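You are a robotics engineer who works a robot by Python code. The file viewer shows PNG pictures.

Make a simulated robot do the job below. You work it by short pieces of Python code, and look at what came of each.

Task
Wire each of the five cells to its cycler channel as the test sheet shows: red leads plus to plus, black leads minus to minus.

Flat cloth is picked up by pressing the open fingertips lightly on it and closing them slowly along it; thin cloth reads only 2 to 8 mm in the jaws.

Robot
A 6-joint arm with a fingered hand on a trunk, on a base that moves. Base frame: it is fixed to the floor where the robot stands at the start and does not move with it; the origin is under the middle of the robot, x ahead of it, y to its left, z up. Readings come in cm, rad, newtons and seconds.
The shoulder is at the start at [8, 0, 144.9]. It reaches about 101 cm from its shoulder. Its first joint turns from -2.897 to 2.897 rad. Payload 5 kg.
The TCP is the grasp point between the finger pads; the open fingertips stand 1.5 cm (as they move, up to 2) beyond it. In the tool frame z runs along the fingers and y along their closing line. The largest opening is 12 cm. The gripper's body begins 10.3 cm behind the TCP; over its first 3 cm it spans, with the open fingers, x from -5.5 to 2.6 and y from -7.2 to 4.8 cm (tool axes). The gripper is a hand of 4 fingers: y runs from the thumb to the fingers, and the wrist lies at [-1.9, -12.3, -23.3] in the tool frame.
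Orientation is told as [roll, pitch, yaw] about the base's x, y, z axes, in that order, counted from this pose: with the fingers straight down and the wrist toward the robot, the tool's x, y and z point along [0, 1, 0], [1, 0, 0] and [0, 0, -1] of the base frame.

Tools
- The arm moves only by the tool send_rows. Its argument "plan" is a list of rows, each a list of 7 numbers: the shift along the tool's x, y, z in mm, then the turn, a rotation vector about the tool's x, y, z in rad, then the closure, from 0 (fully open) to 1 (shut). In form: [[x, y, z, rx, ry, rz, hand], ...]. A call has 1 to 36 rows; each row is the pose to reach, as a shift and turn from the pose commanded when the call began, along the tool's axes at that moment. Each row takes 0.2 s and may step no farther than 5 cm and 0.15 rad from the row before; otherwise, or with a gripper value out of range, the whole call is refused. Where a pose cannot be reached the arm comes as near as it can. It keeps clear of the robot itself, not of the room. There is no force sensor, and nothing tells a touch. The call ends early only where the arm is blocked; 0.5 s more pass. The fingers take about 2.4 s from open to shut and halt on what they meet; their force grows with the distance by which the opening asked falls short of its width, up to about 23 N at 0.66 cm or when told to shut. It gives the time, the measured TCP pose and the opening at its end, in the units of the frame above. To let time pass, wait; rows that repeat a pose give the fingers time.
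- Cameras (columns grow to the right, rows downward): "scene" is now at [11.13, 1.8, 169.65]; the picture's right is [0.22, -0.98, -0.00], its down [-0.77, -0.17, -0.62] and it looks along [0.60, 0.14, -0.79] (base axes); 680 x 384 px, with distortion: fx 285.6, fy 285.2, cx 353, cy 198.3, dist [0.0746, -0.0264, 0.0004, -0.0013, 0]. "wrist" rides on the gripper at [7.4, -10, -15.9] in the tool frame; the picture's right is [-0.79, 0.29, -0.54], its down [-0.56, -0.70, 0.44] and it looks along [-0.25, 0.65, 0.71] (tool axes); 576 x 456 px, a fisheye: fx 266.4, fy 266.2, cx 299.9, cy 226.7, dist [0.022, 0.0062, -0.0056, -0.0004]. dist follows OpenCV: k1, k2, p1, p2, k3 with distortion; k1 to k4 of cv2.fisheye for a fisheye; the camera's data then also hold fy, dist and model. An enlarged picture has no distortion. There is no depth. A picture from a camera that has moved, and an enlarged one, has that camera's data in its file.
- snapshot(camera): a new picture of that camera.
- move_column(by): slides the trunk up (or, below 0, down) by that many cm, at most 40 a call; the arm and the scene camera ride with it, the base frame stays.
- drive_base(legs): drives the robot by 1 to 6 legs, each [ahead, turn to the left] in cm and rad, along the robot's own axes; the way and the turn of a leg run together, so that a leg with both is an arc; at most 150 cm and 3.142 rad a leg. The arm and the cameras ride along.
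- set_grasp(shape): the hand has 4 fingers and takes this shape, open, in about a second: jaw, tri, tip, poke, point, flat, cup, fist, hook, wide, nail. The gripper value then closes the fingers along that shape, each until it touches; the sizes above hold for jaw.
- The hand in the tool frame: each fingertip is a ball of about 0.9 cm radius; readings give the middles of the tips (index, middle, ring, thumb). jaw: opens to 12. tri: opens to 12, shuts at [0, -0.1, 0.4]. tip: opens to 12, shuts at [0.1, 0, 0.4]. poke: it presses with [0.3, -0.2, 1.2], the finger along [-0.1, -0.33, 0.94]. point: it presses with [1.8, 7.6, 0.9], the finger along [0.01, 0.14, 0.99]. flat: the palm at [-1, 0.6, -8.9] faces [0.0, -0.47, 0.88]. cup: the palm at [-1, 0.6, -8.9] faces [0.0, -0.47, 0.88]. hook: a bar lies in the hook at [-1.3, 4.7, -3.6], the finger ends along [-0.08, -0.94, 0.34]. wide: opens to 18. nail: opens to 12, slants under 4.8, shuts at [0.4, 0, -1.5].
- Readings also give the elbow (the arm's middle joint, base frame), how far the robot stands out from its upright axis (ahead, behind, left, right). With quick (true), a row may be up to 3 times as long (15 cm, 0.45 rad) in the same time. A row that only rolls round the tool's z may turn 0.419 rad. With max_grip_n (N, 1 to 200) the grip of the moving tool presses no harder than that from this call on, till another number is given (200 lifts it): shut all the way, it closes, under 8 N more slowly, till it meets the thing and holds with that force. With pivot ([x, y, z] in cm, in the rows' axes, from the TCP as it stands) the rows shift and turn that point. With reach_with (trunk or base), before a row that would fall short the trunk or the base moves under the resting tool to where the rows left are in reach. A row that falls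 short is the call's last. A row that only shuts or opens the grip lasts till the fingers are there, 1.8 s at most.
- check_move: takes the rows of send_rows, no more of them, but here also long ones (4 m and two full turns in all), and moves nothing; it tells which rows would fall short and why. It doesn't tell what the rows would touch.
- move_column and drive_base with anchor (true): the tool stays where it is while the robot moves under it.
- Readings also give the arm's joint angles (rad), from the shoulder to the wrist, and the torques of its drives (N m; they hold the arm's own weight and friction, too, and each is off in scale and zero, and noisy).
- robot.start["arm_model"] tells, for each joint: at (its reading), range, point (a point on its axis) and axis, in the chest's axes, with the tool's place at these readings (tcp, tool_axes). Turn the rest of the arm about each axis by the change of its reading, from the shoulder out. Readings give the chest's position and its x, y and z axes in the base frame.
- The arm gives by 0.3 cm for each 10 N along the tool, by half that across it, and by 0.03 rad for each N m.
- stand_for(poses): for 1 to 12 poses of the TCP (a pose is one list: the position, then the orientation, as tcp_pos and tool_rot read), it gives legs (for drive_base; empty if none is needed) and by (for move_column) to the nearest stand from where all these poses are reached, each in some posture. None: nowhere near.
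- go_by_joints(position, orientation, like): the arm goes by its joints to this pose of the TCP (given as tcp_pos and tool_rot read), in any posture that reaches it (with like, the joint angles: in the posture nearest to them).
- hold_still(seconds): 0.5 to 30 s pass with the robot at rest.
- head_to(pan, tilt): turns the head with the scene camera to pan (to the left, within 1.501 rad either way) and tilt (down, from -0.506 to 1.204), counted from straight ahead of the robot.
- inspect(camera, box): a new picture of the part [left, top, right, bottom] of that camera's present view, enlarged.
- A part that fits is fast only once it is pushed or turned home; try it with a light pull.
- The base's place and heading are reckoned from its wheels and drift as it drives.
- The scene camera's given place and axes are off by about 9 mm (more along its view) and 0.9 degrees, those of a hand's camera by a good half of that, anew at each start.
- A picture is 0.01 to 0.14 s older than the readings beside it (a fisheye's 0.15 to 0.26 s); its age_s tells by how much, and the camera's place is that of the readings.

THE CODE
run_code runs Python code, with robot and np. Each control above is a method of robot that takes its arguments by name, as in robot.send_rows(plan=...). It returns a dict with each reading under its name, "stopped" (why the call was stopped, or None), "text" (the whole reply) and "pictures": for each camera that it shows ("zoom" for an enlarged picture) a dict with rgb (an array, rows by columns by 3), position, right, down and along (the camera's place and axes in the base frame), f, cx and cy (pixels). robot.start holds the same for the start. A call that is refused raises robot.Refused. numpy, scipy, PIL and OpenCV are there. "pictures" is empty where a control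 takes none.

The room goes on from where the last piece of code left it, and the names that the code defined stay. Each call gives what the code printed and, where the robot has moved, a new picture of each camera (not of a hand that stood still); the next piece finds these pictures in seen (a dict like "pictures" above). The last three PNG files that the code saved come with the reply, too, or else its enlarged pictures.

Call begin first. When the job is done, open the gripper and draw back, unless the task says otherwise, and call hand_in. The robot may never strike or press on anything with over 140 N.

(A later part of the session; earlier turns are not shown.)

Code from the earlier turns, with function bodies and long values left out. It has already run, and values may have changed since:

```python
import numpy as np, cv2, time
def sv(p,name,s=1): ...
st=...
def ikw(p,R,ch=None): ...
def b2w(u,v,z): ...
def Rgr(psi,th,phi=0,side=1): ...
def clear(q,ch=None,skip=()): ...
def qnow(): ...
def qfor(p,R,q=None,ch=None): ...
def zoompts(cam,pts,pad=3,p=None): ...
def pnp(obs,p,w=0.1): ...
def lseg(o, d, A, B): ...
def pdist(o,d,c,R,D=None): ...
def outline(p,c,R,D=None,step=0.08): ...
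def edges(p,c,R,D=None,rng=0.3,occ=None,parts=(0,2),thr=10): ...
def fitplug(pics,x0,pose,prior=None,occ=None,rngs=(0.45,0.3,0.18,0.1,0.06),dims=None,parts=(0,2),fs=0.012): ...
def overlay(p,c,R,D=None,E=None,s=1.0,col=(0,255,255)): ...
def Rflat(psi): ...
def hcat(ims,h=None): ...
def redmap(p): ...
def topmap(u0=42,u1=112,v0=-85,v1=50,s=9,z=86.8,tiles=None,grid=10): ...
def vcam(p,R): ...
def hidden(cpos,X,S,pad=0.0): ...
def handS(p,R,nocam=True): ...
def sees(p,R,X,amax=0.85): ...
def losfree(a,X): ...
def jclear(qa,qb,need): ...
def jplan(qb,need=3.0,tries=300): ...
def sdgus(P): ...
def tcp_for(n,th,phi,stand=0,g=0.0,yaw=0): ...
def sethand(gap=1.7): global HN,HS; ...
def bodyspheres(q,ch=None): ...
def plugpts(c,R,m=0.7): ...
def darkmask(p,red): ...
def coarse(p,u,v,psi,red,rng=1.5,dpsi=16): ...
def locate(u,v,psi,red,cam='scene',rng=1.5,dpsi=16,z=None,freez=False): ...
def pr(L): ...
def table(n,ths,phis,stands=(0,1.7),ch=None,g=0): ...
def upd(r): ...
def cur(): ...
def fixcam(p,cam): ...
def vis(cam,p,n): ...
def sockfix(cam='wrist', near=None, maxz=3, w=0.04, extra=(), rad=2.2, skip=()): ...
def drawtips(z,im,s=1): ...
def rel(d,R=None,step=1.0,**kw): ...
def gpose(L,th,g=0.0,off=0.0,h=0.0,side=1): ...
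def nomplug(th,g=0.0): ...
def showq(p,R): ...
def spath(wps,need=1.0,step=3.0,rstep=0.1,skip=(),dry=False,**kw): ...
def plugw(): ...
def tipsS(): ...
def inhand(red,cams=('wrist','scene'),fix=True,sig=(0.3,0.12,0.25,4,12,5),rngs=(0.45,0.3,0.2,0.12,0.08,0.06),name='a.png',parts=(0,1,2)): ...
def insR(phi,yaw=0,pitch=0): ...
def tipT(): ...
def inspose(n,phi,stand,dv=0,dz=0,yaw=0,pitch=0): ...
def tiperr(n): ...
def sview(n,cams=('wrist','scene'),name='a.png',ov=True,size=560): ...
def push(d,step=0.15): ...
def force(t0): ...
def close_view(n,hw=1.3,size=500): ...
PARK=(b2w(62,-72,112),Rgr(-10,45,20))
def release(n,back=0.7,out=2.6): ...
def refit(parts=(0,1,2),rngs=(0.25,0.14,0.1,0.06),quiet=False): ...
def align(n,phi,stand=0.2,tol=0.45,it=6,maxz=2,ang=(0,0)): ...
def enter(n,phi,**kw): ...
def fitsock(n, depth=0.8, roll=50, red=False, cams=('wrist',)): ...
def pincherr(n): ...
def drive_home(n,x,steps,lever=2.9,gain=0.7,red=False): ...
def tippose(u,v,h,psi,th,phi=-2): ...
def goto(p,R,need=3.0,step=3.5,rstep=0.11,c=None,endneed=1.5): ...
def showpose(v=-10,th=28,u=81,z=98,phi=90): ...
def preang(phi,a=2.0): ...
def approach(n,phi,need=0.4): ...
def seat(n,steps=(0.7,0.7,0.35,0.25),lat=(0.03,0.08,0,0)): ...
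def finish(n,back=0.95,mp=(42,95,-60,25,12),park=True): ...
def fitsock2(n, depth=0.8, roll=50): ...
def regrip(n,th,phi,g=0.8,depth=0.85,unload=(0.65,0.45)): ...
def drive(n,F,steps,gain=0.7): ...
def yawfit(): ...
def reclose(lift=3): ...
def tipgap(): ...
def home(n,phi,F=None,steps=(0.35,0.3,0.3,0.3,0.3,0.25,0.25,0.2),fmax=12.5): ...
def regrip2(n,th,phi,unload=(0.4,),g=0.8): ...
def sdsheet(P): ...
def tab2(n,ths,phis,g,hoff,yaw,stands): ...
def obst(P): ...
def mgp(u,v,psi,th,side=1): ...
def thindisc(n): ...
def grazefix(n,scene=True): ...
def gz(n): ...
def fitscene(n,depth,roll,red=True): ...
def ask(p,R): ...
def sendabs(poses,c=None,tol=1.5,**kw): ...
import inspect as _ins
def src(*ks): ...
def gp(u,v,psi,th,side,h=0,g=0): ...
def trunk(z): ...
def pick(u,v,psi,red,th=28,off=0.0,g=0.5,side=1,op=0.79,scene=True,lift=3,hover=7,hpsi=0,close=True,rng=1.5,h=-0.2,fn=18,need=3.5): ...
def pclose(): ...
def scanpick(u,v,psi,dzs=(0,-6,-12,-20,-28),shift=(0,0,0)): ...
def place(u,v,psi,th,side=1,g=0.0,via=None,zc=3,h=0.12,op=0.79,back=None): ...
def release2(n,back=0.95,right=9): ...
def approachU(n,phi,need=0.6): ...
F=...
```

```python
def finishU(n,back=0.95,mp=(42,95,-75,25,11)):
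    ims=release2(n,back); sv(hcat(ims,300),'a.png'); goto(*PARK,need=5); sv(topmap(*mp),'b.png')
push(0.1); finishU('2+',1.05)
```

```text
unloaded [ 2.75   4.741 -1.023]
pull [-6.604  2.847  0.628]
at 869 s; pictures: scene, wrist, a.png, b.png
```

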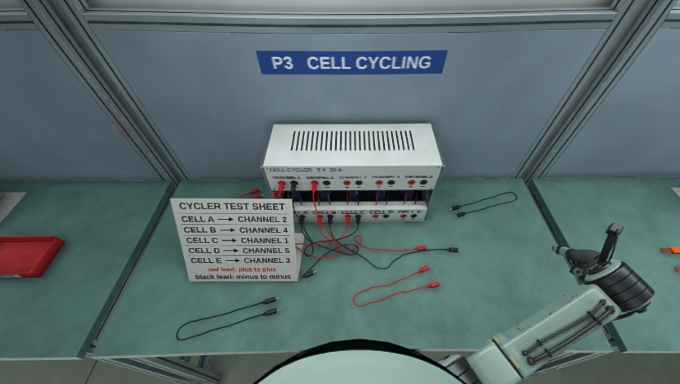

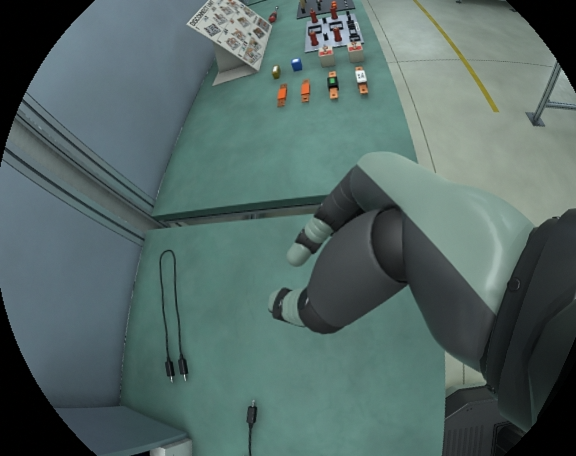

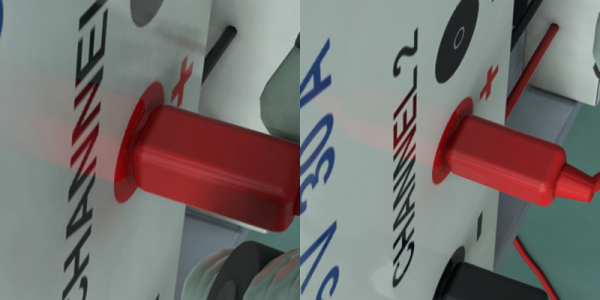

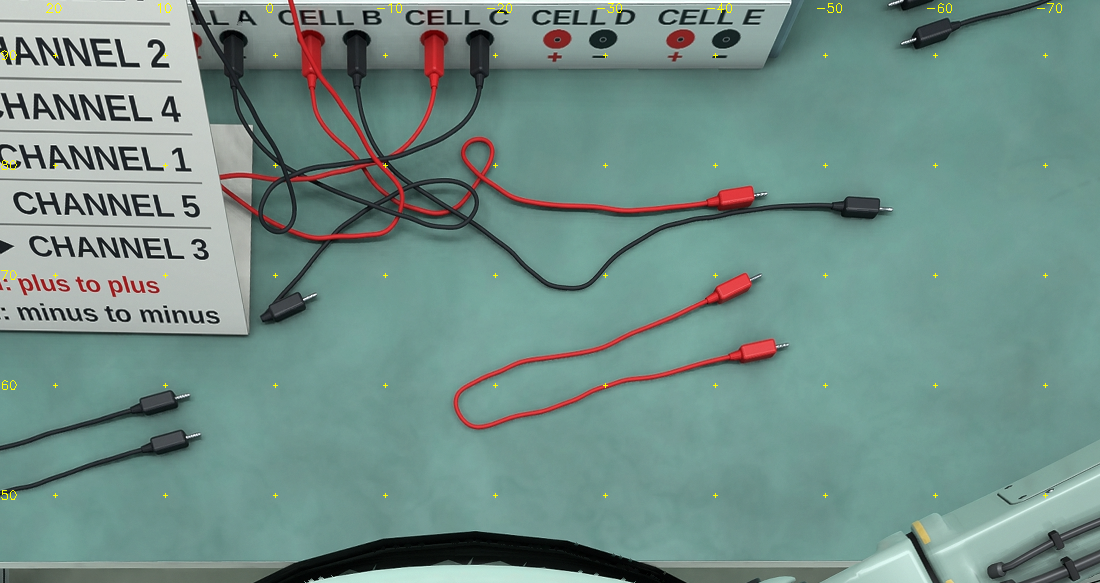

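```python
L=locate(67.3,-1.2,-65,False); pr(L); sv(zoompts('scene',[b2w(u,v,87) for u in(62,78) for v in(-10,5)]),'a.png',1.5)
for side,ths in((-1,(-28,-20,-10,0)),(1,(10,20,28))):
  for th in ths:
    q,m=qfor(*gpose(L,th,0,0,0,side)); print(side,th,'%.2f'%m,None if q is None else clear(q,skip=('tips',)))
```

```text
plug u 66.98 v -1.11 psi -65.2 dz 0.00 sc 0.81 [93] inl 0.69
-1 -28 0.29 {'bench': (2.5, 'ring'), 'cycler': (14.3, 'ring'), 'wall': (36.8, 'ring'), 'sheet': (2.8, 'index'), 'strut': (8.2, 'index')}
-1 -20 0.25 {'bench': (2.8, 'index'), 'cycler': (14.8, 'ring'), 'wall': (37.3, 'ring'), 'sheet': (2.2, 'index'), 'strut': (7.9, 'index')}
-1 -10 0.21 {'bench': (2.9, 'index'), 'cycler': (15.5, 'ring'), 'wall': (38.0, 'ring'), 'sheet': (1.0, 'index'), 'strut': (7.3, 'index')}
-1 0 0.18 {'bench': (2.7, 'index'), 'cycler': (16.1, 'ring'), 'wall': (38.6, 'ring'), 'sheet': (-0.3, 'index'), 'strut': (6.4, 'index')}
1 10 -9.00 None
1 20 -9.00 None
1 28 -9.00 None
at 869 s; pictures: a.png
```

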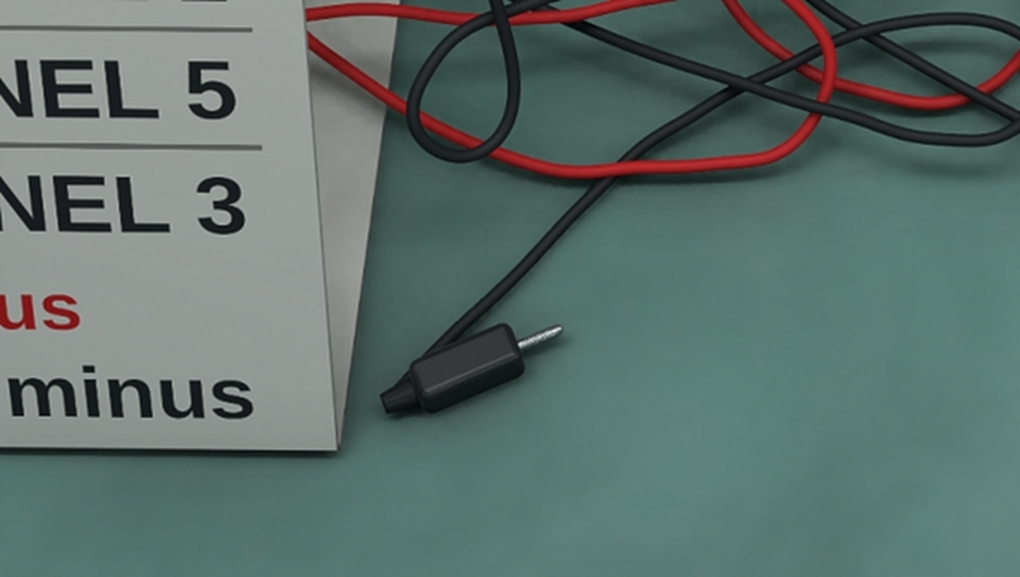

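```python
print([(ps,'%.2f'%qfor(*gp(63,-15,ps,-20,-1,0))[1],'%.2f'%qfor(*gp(63,-15,ps,-20,-1,3))[1]) for ps in(-90,-120,-150,-170,-190,-210)], [(ps,mgp(63,-15,ps,28)) for ps in(150,170,190,210,230)])
pick(L['u'],L['v'],L['psi'],False,th=-26,g=-0.3,side=-1,h=0.0,op=0.76,off=0.1,need=2,lift=1.5)
```

```text
[(-90, '0.06', '0.04'), (-120, '-0.05', '-0.07'), (-150, '-0.00', '-0.01'), (-170, '0.11', '0.10'), (-190, '0.24', '0.23'), (-210, '0.16', '0.09')] [(150, 0.34), (170, 0.26), (190, -9.0), (210, -9.0), (230, -9.0)]
plug u 66.98 v -1.12 psi -65.2 dz 0.00 sc 0.80 [96] inl 0.67
margin 0.29 {'bench': (2.7, 'ring'), 'cycler': (14.2, 'ring'), 'wall': (36.7, 'ring'), 'sheet': (3.1, 'index'), 'strut': (8.3, 'index')}
Traceback (most recent call last):
  File "code157", line 2, in <module>
    pick(L['u'],L['v'],L['psi'],False,th=-26,g=-0.3,side=-1,h=0.0,op=0.76,off=0.1,need=2,lift=1.5)
    ~~~~^^^^^^^^^^^^^^^^^^^^^^^^^^^^^^^^^^^^^^^^^^^^^^^^^^^^^^^^^^^^^^^^^^^^^^^^^^^^^^^^^^^^^^^^^^
  File "code126", line 13, in pick
    goto(p+Z*hover,rv(Z*np.radians(hpsi))@R,need=need); spath([(p+Z*2.4,R)],step=1.6,need=0.5)
    ~~~~^^^^^^^^^^^^^^^^^^^^^^^^^^^^^^^^^^^^^^^^^^^^^^
  File "code61", line 6, in goto
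    if min(v[0] for v in clear(qb).values())<endneed: raise Exception('end too close %s'%clear(qb))
                                                      ^^^^^^^^^^^^^^^^^^^^^^^^^^^^^^^^^^^^^^^^^^^^^
Exception: end too close {'bench': (7.1, 'tips'), 'cycler': (14.2, 'ring'), 'wall': (36.7, 'ring'), 'sheet': (1.4, 'tips'), 'strut': (8.1, 'tips')}
at 871 s; pictures: scene, wrist, 2430_zoom.png
```

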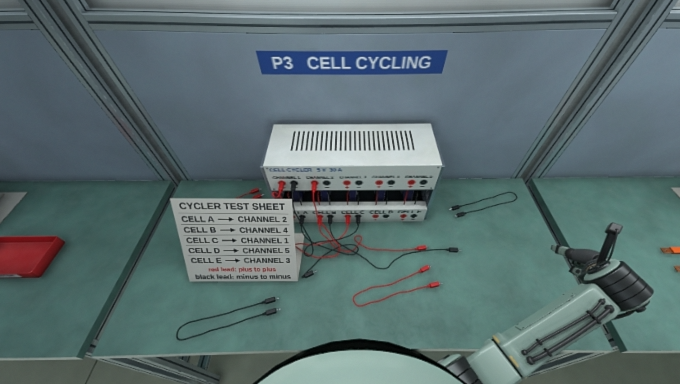

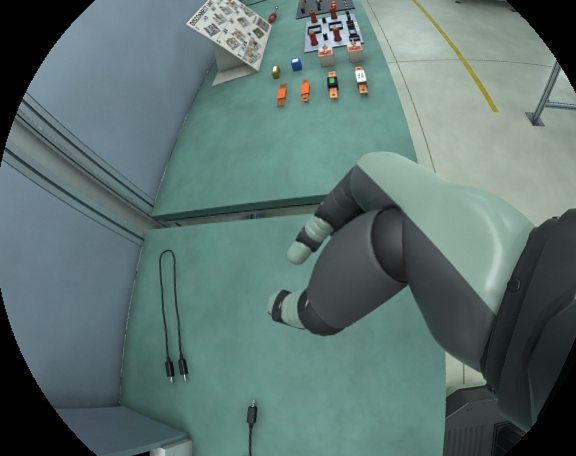

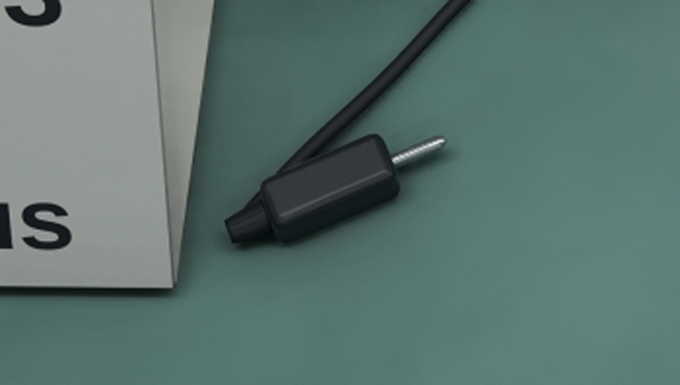

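```python
for (u,v) in[(66,-9),(68,-12),(65,-6),(68,-18)]:
    print((u,v),[(ps,'%.2f'%qfor(*gp(u,v,ps,-26,-1,3))[1]) for ps in(-90,-120,-135,-150,-170,-190,-210)])
print([(ps,'%.2f'%qfor(*gp(64,-11,ps,-26,-1,h))[1],min(clear(qfor(*gp(64,-11,ps,-26,-1,h))[0],skip=('tips',)).items(),key=lambda a:a[1][0] if a[0]!='bench' else 99)) for ps in(-180,-190,-200,-210) for h in(0,)])
s=_ins.getsource(pick).replace('need=3.5):','need=3.5,hoff=(0,0)):').replace('goto(p+Z*hover,','goto(p+Z*hover+U*hoff[0]+V*hoff[1],')
exec(s); open('pick_src.py','w').write(s)
```

```text
(66, -9) [(-90, '0.10'), (-120, '-0.01'), (-135, '0.00'), (-150, '0.06'), (-170, '0.18'), (-190, '0.29'), (-210, '0.11')]
(68, -12) [(-90, '0.16'), (-120, '0.03'), (-135, '0.03'), (-150, '0.08'), (-170, '0.19'), (-190, '0.34'), (-210, '0.16')]
(65, -6) [(-90, '0.07'), (-120, '-0.02'), (-135, '0.00'), (-150, '0.07'), (-170, '0.20'), (-190, '0.25'), (-210, '0.08')]
(68, -18) [(-90, '0.21'), (-120, '0.05'), (-135, '0.02'), (-150, '0.05'), (-170, '0.14'), (-190, '0.28'), (-210, '0.22')]
[(-180, '0.20', ('sheet', (8.5, 'thumb'))), (-190, '0.27', ('sheet', (7.8, 'cam'))), (-200, '0.26', ('sheet', (6.1, 'cam'))), (-210, '0.17', ('sheet', (4.7, 'cam')))]
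at 871 s; pictures: none, as the robot has not moved
```

```python
print([(ps,['%.2f'%qfor(*gp(68,-12,ps,th,-1,3))[1] for th in(-20,-10,0)]) for ps in(-90,-120,-135,-150,-170)])
pick(L['u'],L['v'],L['psi'],False,th=-26,g=-0.3,side=-1,h=0.0,op=0.76,off=0.1,need=3,lift=1.5,hoff=(-2,-3.5))
```

```text
[(-90, ['0.15', '0.13', '0.13']), (-120, ['0.06', '0.11', '0.18']), (-135, ['0.07', '0.15', '0.24']), (-150, ['0.12', '0.22', '0.31']), (-170, ['0.24', '0.33', '0.28'])]
plug u 66.98 v -1.12 psi -65.2 dz 0.00 sc 0.80 [95] inl 0.66
margin 0.29 {'bench': (2.7, 'ring'), 'cycler': (14.2, 'ring'), 'wall': (36.7, 'ring'), 'sheet': (3.1, 'index'), 'strut': (8.3, 'index')}
plug u 66.92 v -0.85 psi -44.4 dz -0.00 sc 0.41 [53] inl 0.57
plug u 67.00 v -0.87 psi -54.1 dz 0.00 sc 0.32 [50] inl 0.51
press [-0.5  0.6 -2.6]
at bench, err mm [ 0.853 -0.512  0.484]
gap 0.39 0.38 [0.23, 1.12, 0.6] [-0.07, -1.59, 0.41]
at 882 s; pictures: scene, wrist, a.png
```

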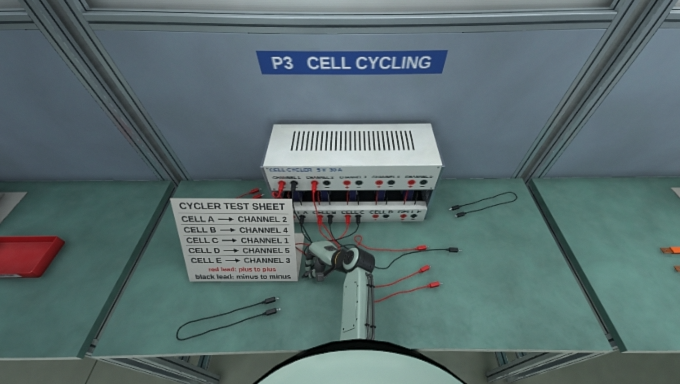

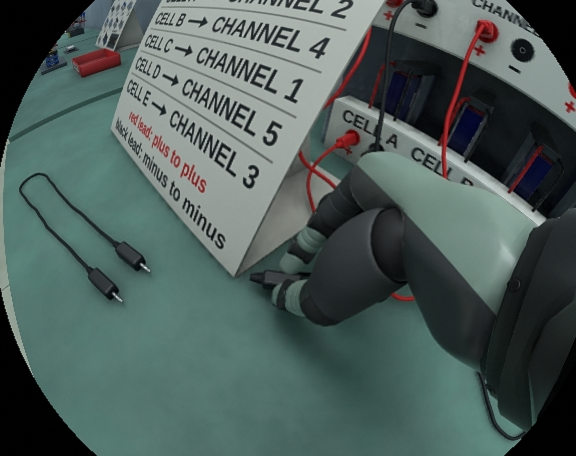

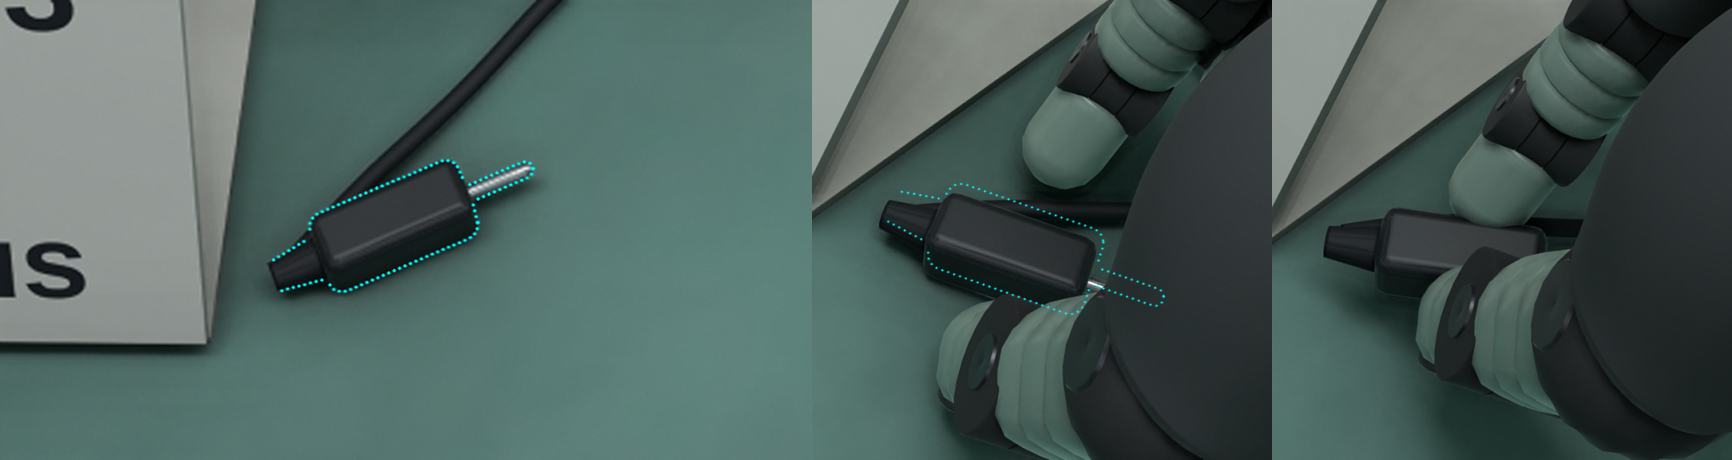

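```python
via=[gp(66,-6,-70,-22,-1,1.8),gp(66.5,-10,-100,-12,-1,2),gp(66.5,-11,-135,-10,-1,2),gp(64.5,-11,-170,-15,-1,2)]
place(62.5,-10,-203,-22,side=-1,via=via,zc=1.6,op=0.76,h=0.2)
goto(*PARK,need=4); sv(topmap(50,92,-35,15,18),'b.png')
```

```text
at 900 s; pictures: scene, wrist, b.png
```

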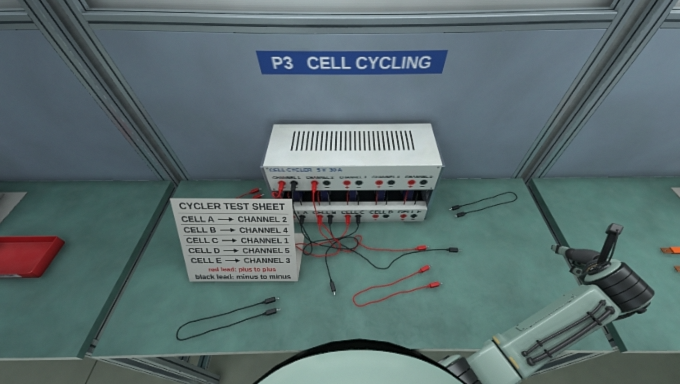

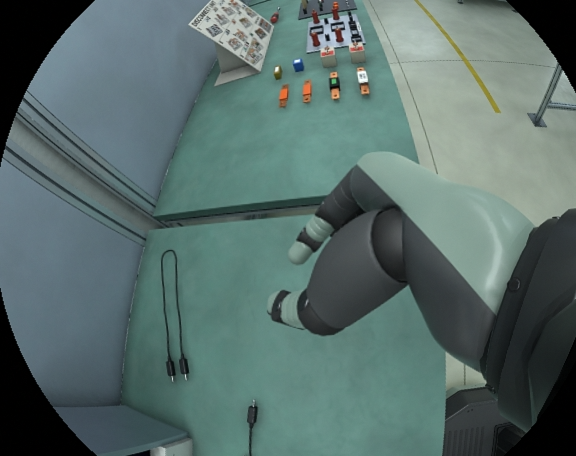

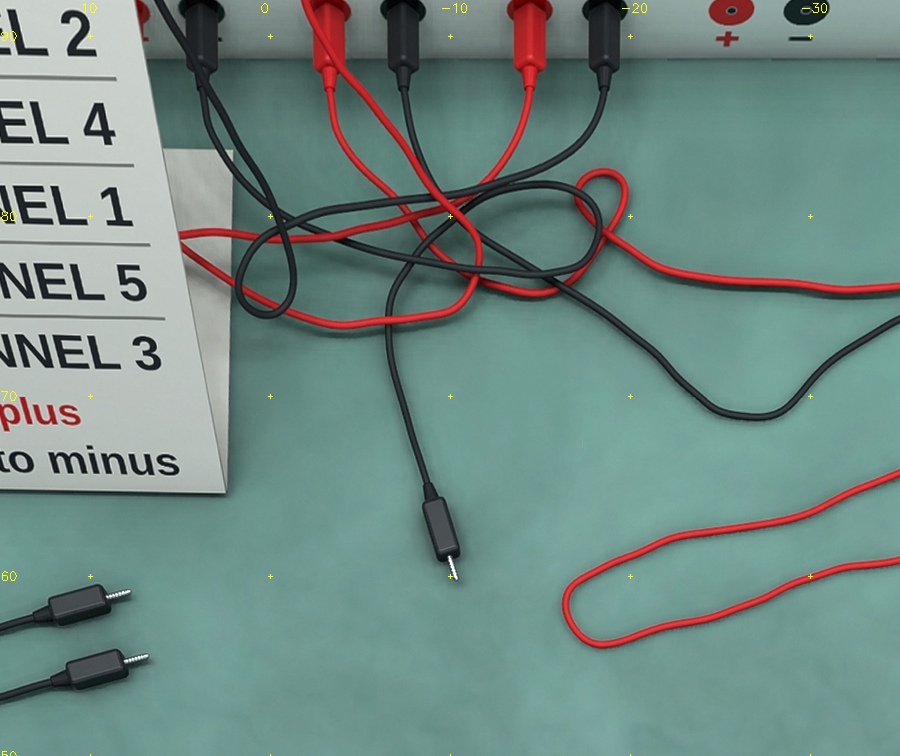

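```python
L=locate(62.8,-9.5,194,False); pr(L); scanpick(L['u'],L['v'],L['psi'],(0,-3,-6,-10,-15))
for ps in(150,170,180,L['psi']): print(ps,[(np.round(q,2).tolist(),round(float(m),2)) for q,m in ikw(*gp(L['u'],L['v'],ps,28,1))][:3])
print(qnow())
```

```text
plug u 62.51 v -9.51 psi 196.8 dz -0.00 sc 1.00 [110] inl 0.82
z 155 A ['16:0.18', '22:0.19', '28:0.20', '34:-9.00'] B ['-28:0.05', '-20:0.11', '-10:0.20', '0:0.30', '12:0.20']
z 152 A ['16:0.09', '22:0.08', '28:0.11', '34:-9.00'] B ['-28:0.04', '-20:0.10', '-10:0.19', '0:0.26', '12:0.13']
z 149 A ['16:0.00', '22:-0.01', '28:-0.00', '34:0.04'] B ['-28:0.03', '-20:0.10', '-10:0.19', '0:0.19', '12:0.06']
z 145 A ['16:-0.09', '22:-0.12', '28:-0.13', '34:-0.12'] B ['-28:0.03', '-20:0.10', '-10:0.20', '0:0.10', '12:-0.02']
z 140 A ['16:-0.21', '22:-0.23', '28:-0.25', '34:-0.26'] B ['-28:0.05', '-20:0.13', '-10:0.12', '0:-0.00', '12:-0.13']
150 [([0.22, 0.27, 0.0, 1.11, -2.36, 1.62, 1.96], 0.39), ([0.22, 0.27, 0.0, 1.11, 0.79, -1.62, -1.19], 0.39)]
170 [([0.15, 0.44, 0.0, 0.85, -2.45, 1.73, 1.7], 0.28), ([0.15, 0.44, 0.0, 0.85, 0.69, -1.73, -1.45], 0.28)]
180 [([0.1, 0.53, 0.0, 0.69, -2.51, 1.75, 1.56], 0.25), ([0.1, 0.53, 0.0, 0.69, 0.63, -1.75, -1.58], 0.25)]
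196.78407579307077 [([0.02, 0.76, 0.0, 0.24, -2.65, 1.67, 1.27], 0.2), ([0.02, 0.76, 0.0, 0.24, 0.49, -1.67, -1.87], 0.2)]
[ 1.083  0.409  0.     1.593  0.24  -1.296  1.066]
at 900 s; pictures: 2463_zoom.png
```

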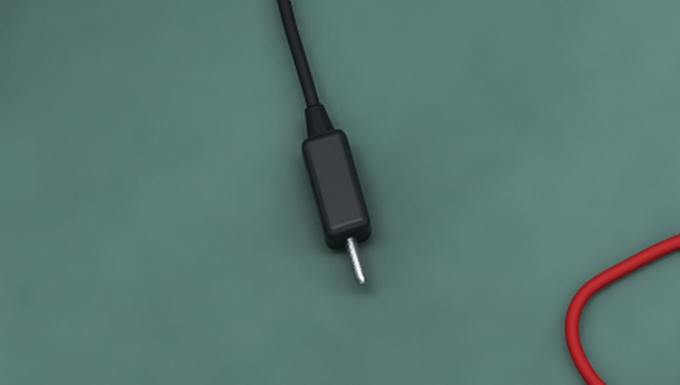

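```python
trunk(153.6); print([qfor(*gp(L['u'],L['v'],L['psi'],26,1,h,0.5)) for h in(0,3)])
pick(L['u'],L['v'],L['psi'],False,th=26,hpsi=-20)
```

```text
trunk 153.68
[(array([ 0.023,  0.606,  0.   ,  0.62 ,  0.522, -1.841, -1.772]), np.float64(0.1658187973172034)), (array([ 0.023,  0.55 ,  0.   ,  0.818,  0.547, -1.962, -1.696]), np.float64(0.04494542814866431))]
plug u 62.49 v -9.54 psi 196.8 dz -0.00 sc 1.00 [109] inl 0.80
margin 0.16 {'bench': (2.7, 'ring'), 'cycler': (5.8, 'wrist'), 'wall': (28.3, 'wrist'), 'sheet': (4.6, 'ring'), 'strut': (11.3, 'ring')}
Traceback (most recent call last):
  File "code162", line 2, in <module>
    pick(L['u'],L['v'],L['psi'],False,th=26,hpsi=-20)
    ~~~~^^^^^^^^^^^^^^^^^^^^^^^^^^^^^^^^^^^^^^^^^^^^^
  File "code61", line 5, in goto
    if m<0.03: raise Exception('unreachable %s %s %.2f'%(w2b(p),qb,m))
               ^^^^^^^^^^^^^^^^^^^^^^^^^^^^^^^^^^^^^^^^^^^^^^^^^^^^^^^
Exception: unreachable [63.188 -9.339 94.705] [ 0.114  0.399  0.     1.189  0.717 -1.987 -1.329] 0.02
at 902 s; pictures: scene, wrist, 2467_zoom.png
```

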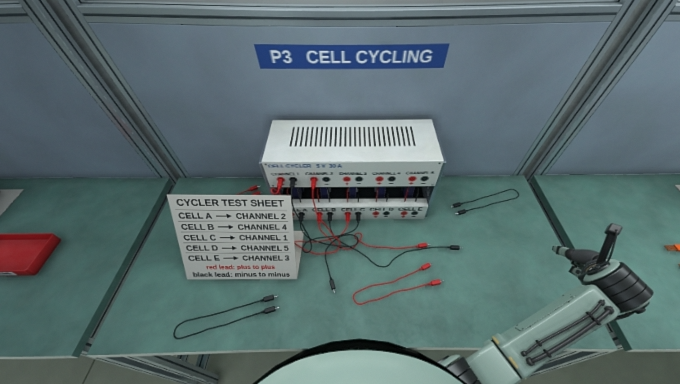

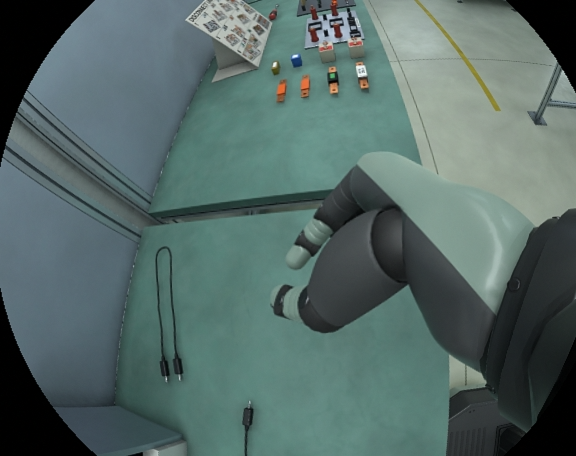

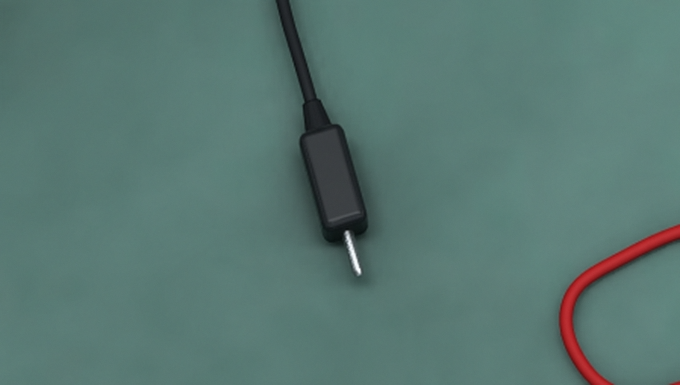

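```python
trunk(154.7); pick(L['u'],L['v'],L['psi'],False,th=26,hpsi=-35,hover=6,lift=2)
```

```text
trunk 154.48
plug u 62.49 v -9.52 psi 196.8 dz -0.00 sc 1.00 [110] inl 0.82
margin 0.21 {'bench': (2.7, 'ring'), 'cycler': (5.7, 'wrist'), 'wall': (28.2, 'wrist'), 'sheet': (4.6, 'ring'), 'strut': (11.3, 'ring')}
plug u 62.53 v -9.60 psi 196.9 dz -0.00 sc 0.37 [52] inl 0.91
plug u 62.61 v -9.60 psi 196.6 dz -0.00 sc 0.52 [73] inl 0.73
press [-0.7  0.8 -5. ]
at bench, err mm [-0.12  -1.636  1.422]
gap 0.98 0.98 [0.19, 1.28, 0.46] [0.03, -1.52, 0.3]
yaw in pinch -6.0 score 74 c [ 0.431 -0.242  1.127]
at 916 s; pictures: scene, wrist, a.png
```

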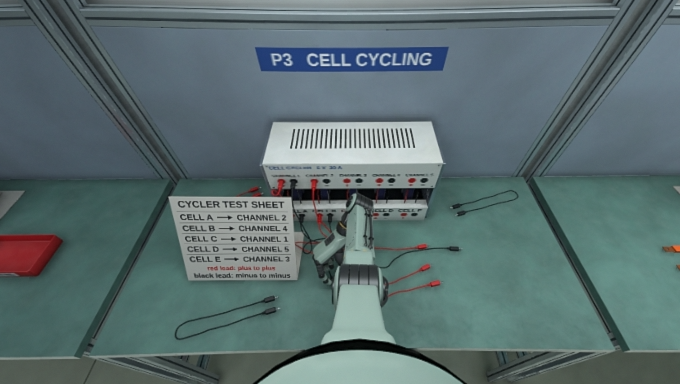

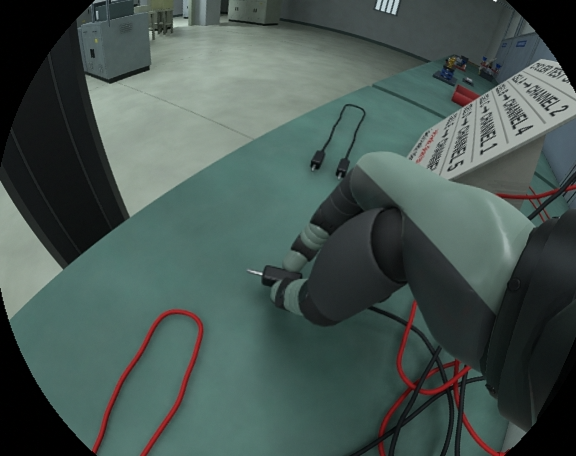

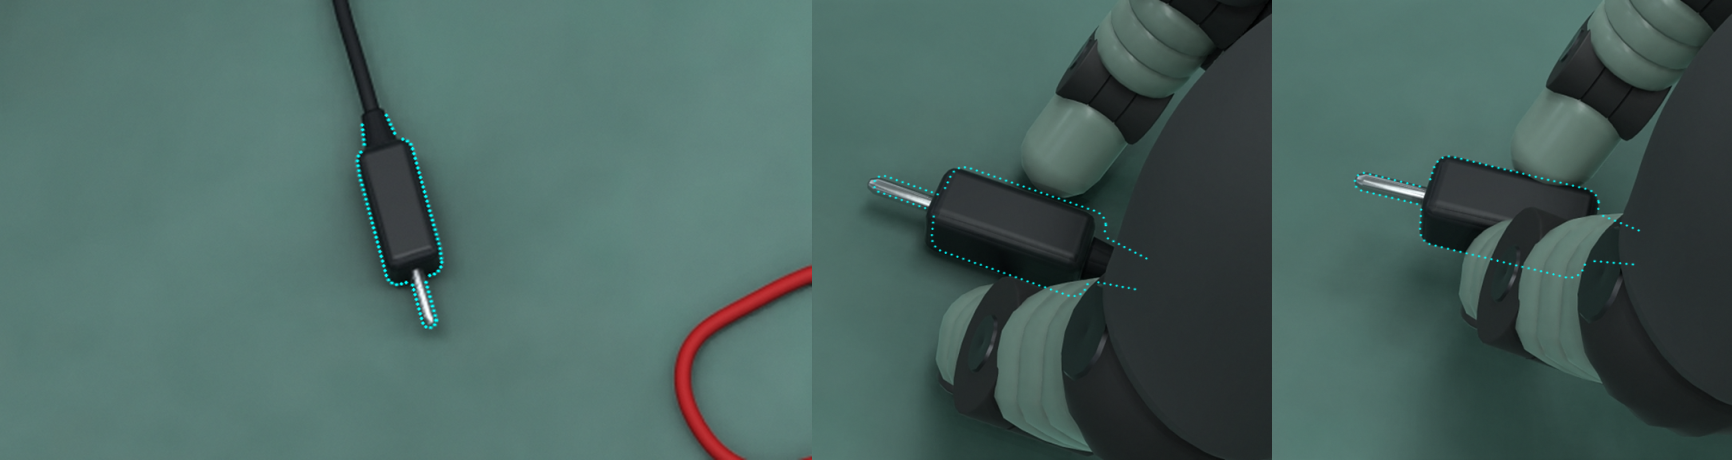

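```python
wp=[gp(62.5,-12,165,26,1,5),gp(65,-18,120,26,1,10),gp(68,-22,60,26,1,12),gp(69,-23,10,26,1,12)]
wp2=[(b2w(74,-21,103),Rgr(0,26,55)),showpose(-16,26,81,114.5)]
spath(wp+wp2,dry=True); spath(wp); print(tipgap()); spath(wp2)
inhand(False,sig=(0.3,0.15,0.3,4,12,8),name='b.png'); print(tipgap())
```

```text
52 (np.float64(0.04265360899867909), np.float64(0.16785646641502172)) {'bench': (2.5, 'tips', 0), 'cycler': (6.7, 'wrist', 0), 'wall': (29.2, 'wrist', 0), 'sheet': (5.8, 'ring', 0), 'strut': (12.5, 'ring', 0)}
2.79
fix [(5, [0.8, 0.3, 0.5], 0.02), (2, [-0.0, 0.2, -0.4], 0.0)]
inhand c [ 0.483 -0.282  1.177] th 24.6 yaw -2.4 roll 0.3 tip [ 3.198 -0.405  2.423] [79, 68] inl 0.64
2.79
at 928 s; pictures: scene, wrist, b.png
```

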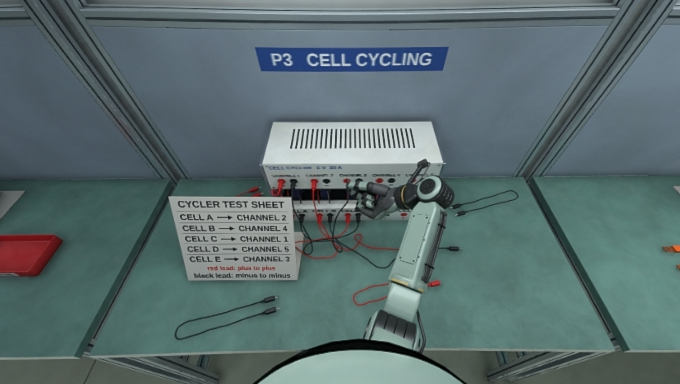

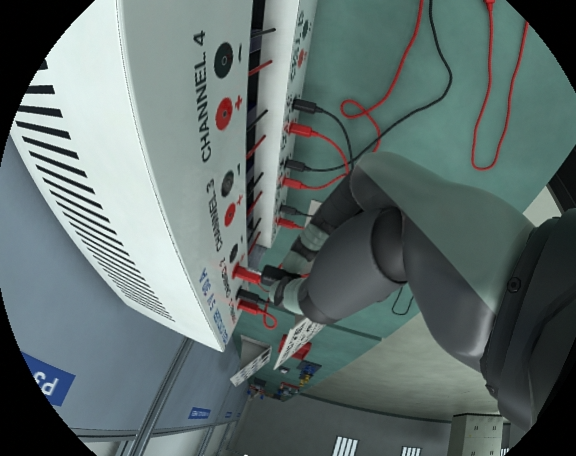

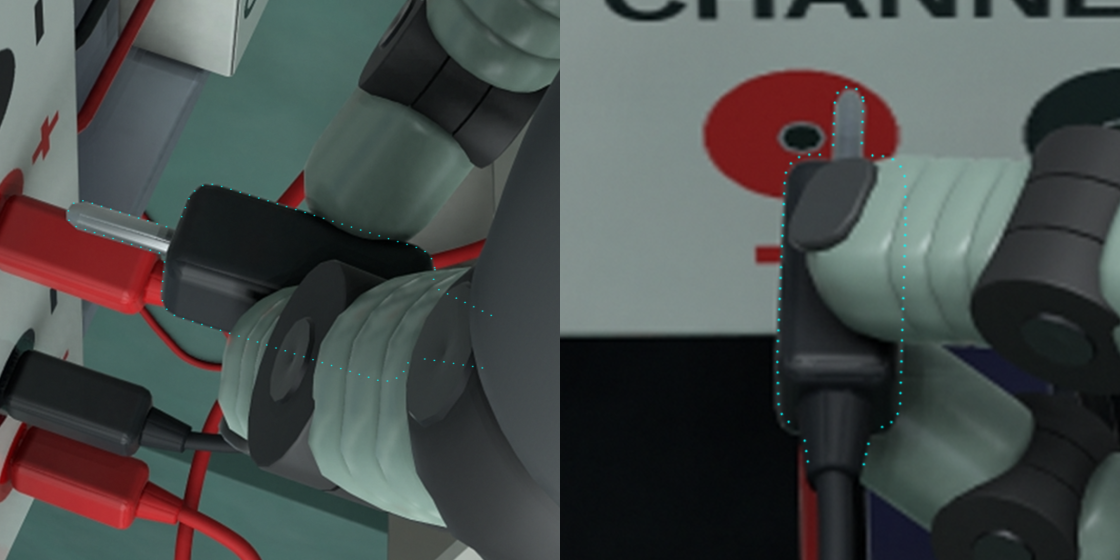

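```python
approachU('2-',72); print(tipgap())
```

```text
refit x mm [-0.27  0.29  0.33] tip shift [-0.11  0.56 -0.36] [97] inl 0.83
  tip err mm [-8.89 -1.56 -1.7 ] ang [-0.7 -2.3] 2-D- rms 0.00
  refit x mm [ 0.03  0.04 -0.02] tip shift [0.03 0.02 0.  ] [98] inl 0.89
  tip err mm [-2.44 -0.02  0.1 ] ang [-0.7 -2.2] 3+3-4+ rms 0.01
  refit x mm [-0.33  0.08 -0.21] tip shift [-0.34 -0.1  -0.07] [66] inl 0.84
entered [ 2.721 -0.016  0.176] [-0.406 -1.977] F [ 3.507  2.039 -1.194]
2.81
at 933 s; pictures: scene, wrist, a.png
```

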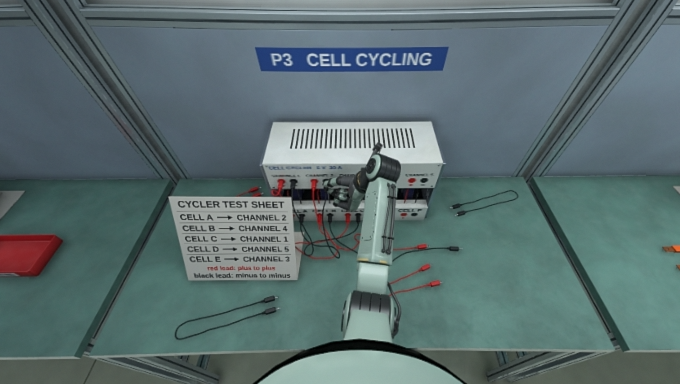

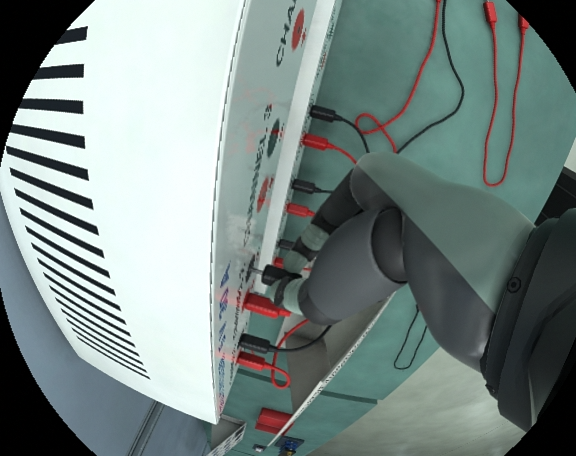

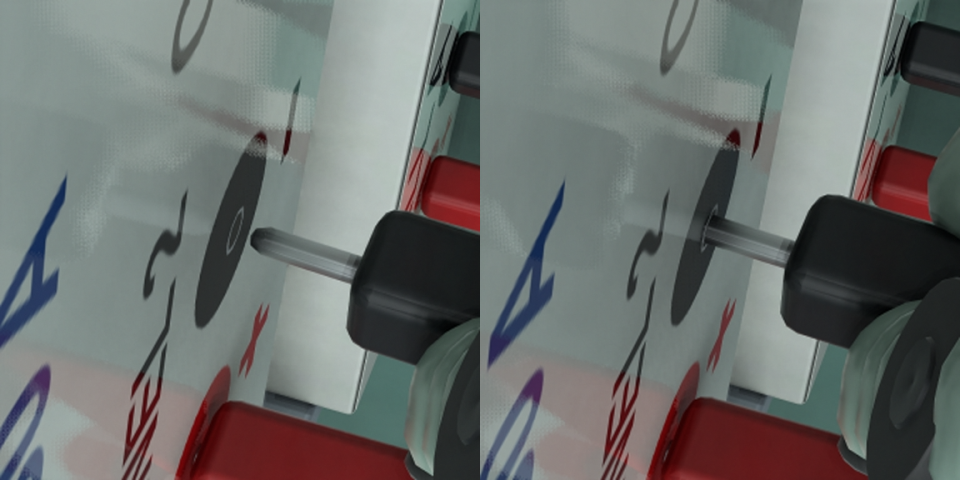

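```python
def todetent(n,phi,steps=(0.3,0.25,0.25,0.2)):
    F=fitsock2(n,0.33,phi-2); g0=tipgap(); ims=[]
    for d in steps:
        F,im=drive(n,F,(d,)); ims+=im; f=force(st.t0)[0]
        if tipgap()<g0-0.25 or f>7.5 or (F['depth']>0.75 and f>4.5): break
    st.F=F; sv(hcat(ims[-3:]),'a.png'); print('gap',g0,tipgap()); return F['depth']
todetent('2-',72)
```

```text
2- depth mm 2.8 tilt 2.2 roll 71.3 [44] inl 0.91
   2- depth mm 7.2 tilt 1.4 roll 70.7 [42] inl 0.93
   push 0.3 lat [-0.5 -0.9] F [ 3.2  2.6 -2. ] 3 [0.17, 1.21, 0.45] [0.24, -1.5, 0.35]
   2- depth mm 7.4 tilt -0.1 roll 71.5 [49] inl 0.88
   push 0.25 lat [-0.1 -0.6] F [ 5.   2.2 -1.5] 3 [0.17, 1.21, 0.45] [0.06, -1.46, 0.39]
   2- depth mm 8.2 tilt 0.3 roll 71.4 [45] inl 0.91
   push 0.25 lat [ 0.3 -0.2] F [ 9.1  4.2 -2.8] 3 [0.17, 1.21, 0.45] [0.09, -1.37, 0.3]
gap 2.81 2.58
at 936 s; pictures: scene, wrist, a.png
```

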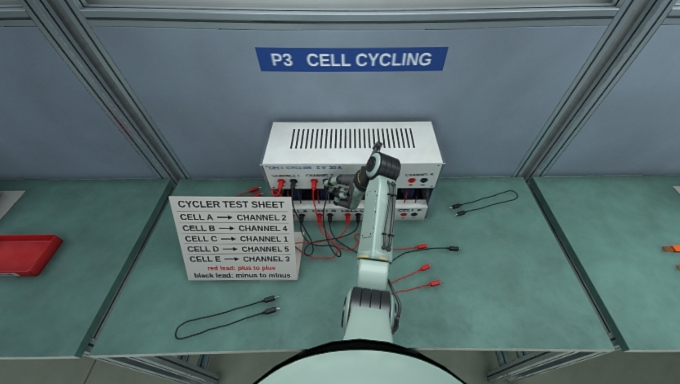

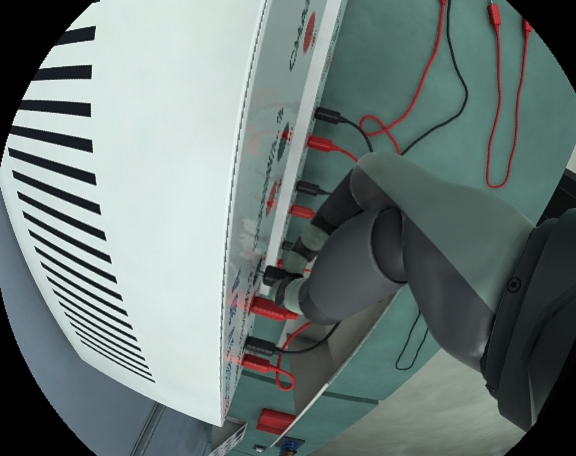

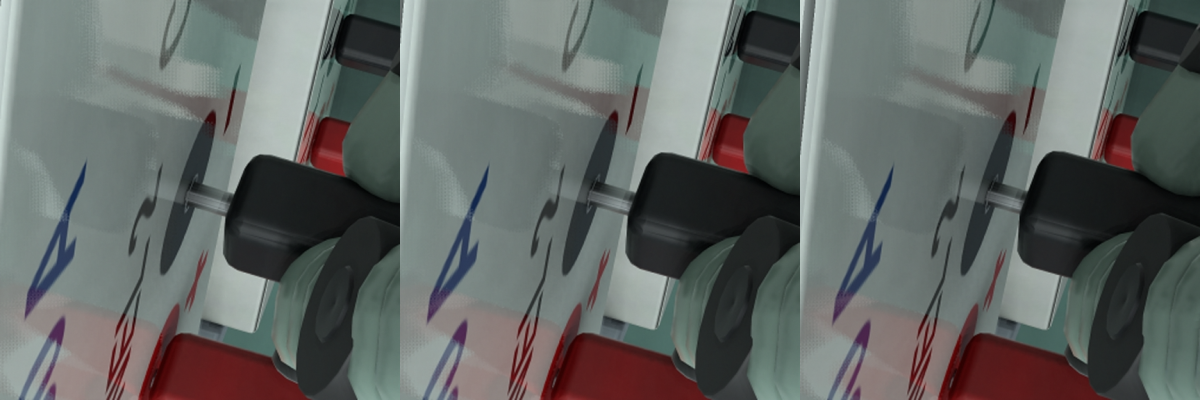

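```python
def rehome(n,th,phi,unload=0.4):
    F,ims=regrip2(n,th,phi,unload=(unload,)); sv(hcat(ims,360),'b.png'); print(tipgap(),st.pl[0])
    if tipgap()>2.45 and 0.6<F['depth']<1.0 and abs(F['tilt'])<5.5 and abs(F['roll']-phi)<10: return home(n,phi,F=F,fmax=15)
    st.F=F; print('CHECK')
rehome('2-',31,72)
```

```text
unloaded [ 2.825  1.624 -1.507]
unloaded [ 1.726  2.535 -2.244]
   2- depth mm 8.2 tilt -0.2 roll 71.5 [75] inl 0.96
regrip err [-0.53   0.362 -0.52 ]
   2- depth mm 8.0 tilt -4.6 roll 72.3 [73] inl 0.80
2.7 [ 0.775 -0.137  0.69 ]
   2- depth mm 8.0 tilt -5.1 roll 67.2 [72] inl 0.64
   push 0.35 lat [1.  1.1] F [ 6.  -2.5  4.8] 4 [0.48, 1.31, 0.44] [0.0, -1.31, 0.32]
   2- depth mm 8.4 tilt -3.6 roll 68.4 [72] inl 0.75
   push 0.3 lat [1.  1.1] F [ 9.5 -1.   6.3] 4 [0.51, 1.38, 0.5] [0.06, -1.31, 0.32]
   2- depth mm 13.7 tilt -1.7 roll 70.7 [68] inl 0.93
   push 0.3 lat [0.9 0.9] F [10.2 -0.2  4.1] 4 [0.51, 1.38, 0.5] [0.21, -1.39, 0.27]
RESULT home
at 946 s; pictures: scene, wrist, b.png, a.png
```

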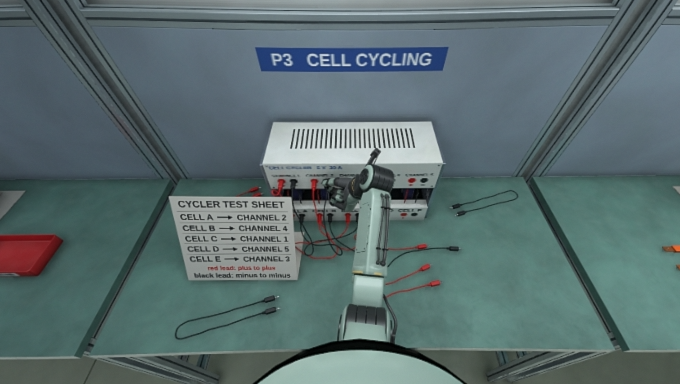

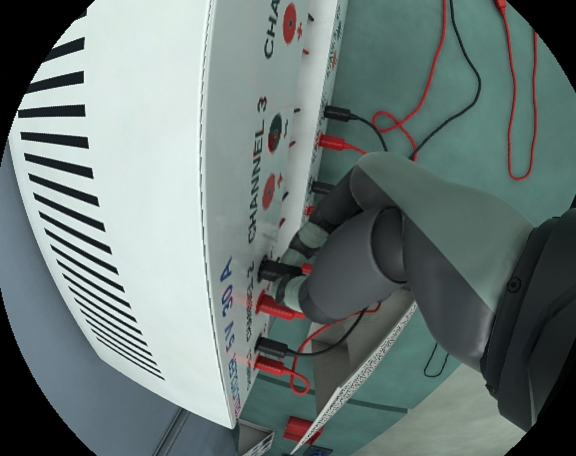

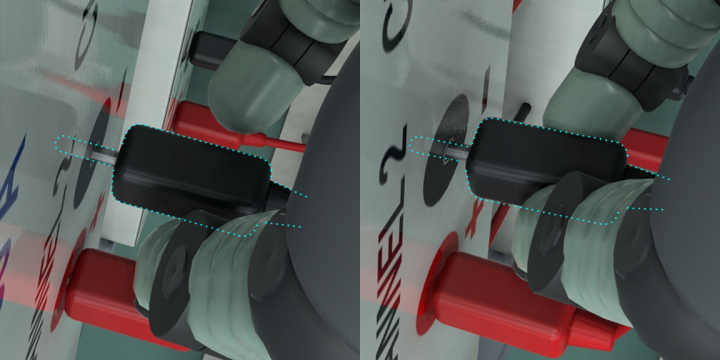

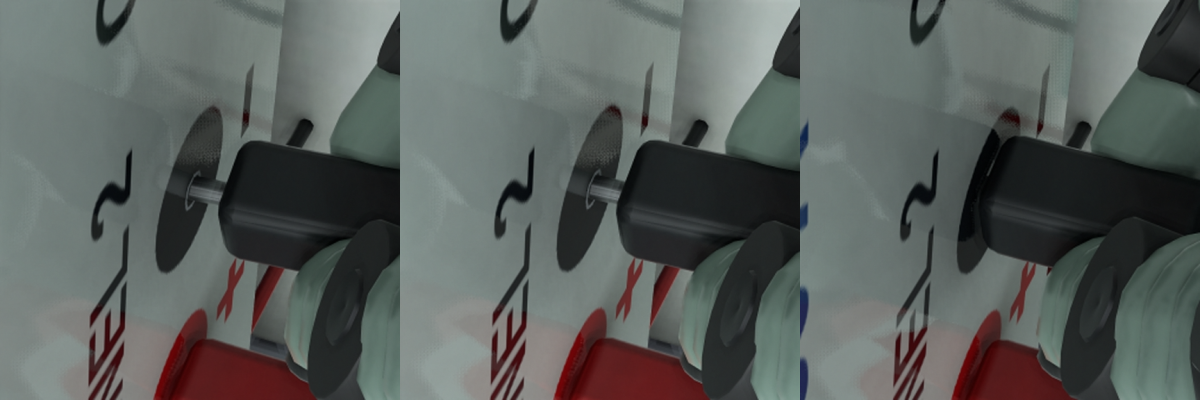

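```python
push(0.3); print(force(st.t0)); finishU('2-',0.85,mp=(42,112,-85,55,9))
```

```text
[15.2    0.025  3.843]
unloaded [ 2.344 -1.376  3.005]
pull [-3.779 -1.143  3.306]
at 959 s; pictures: scene, wrist, a.png, b.png
```

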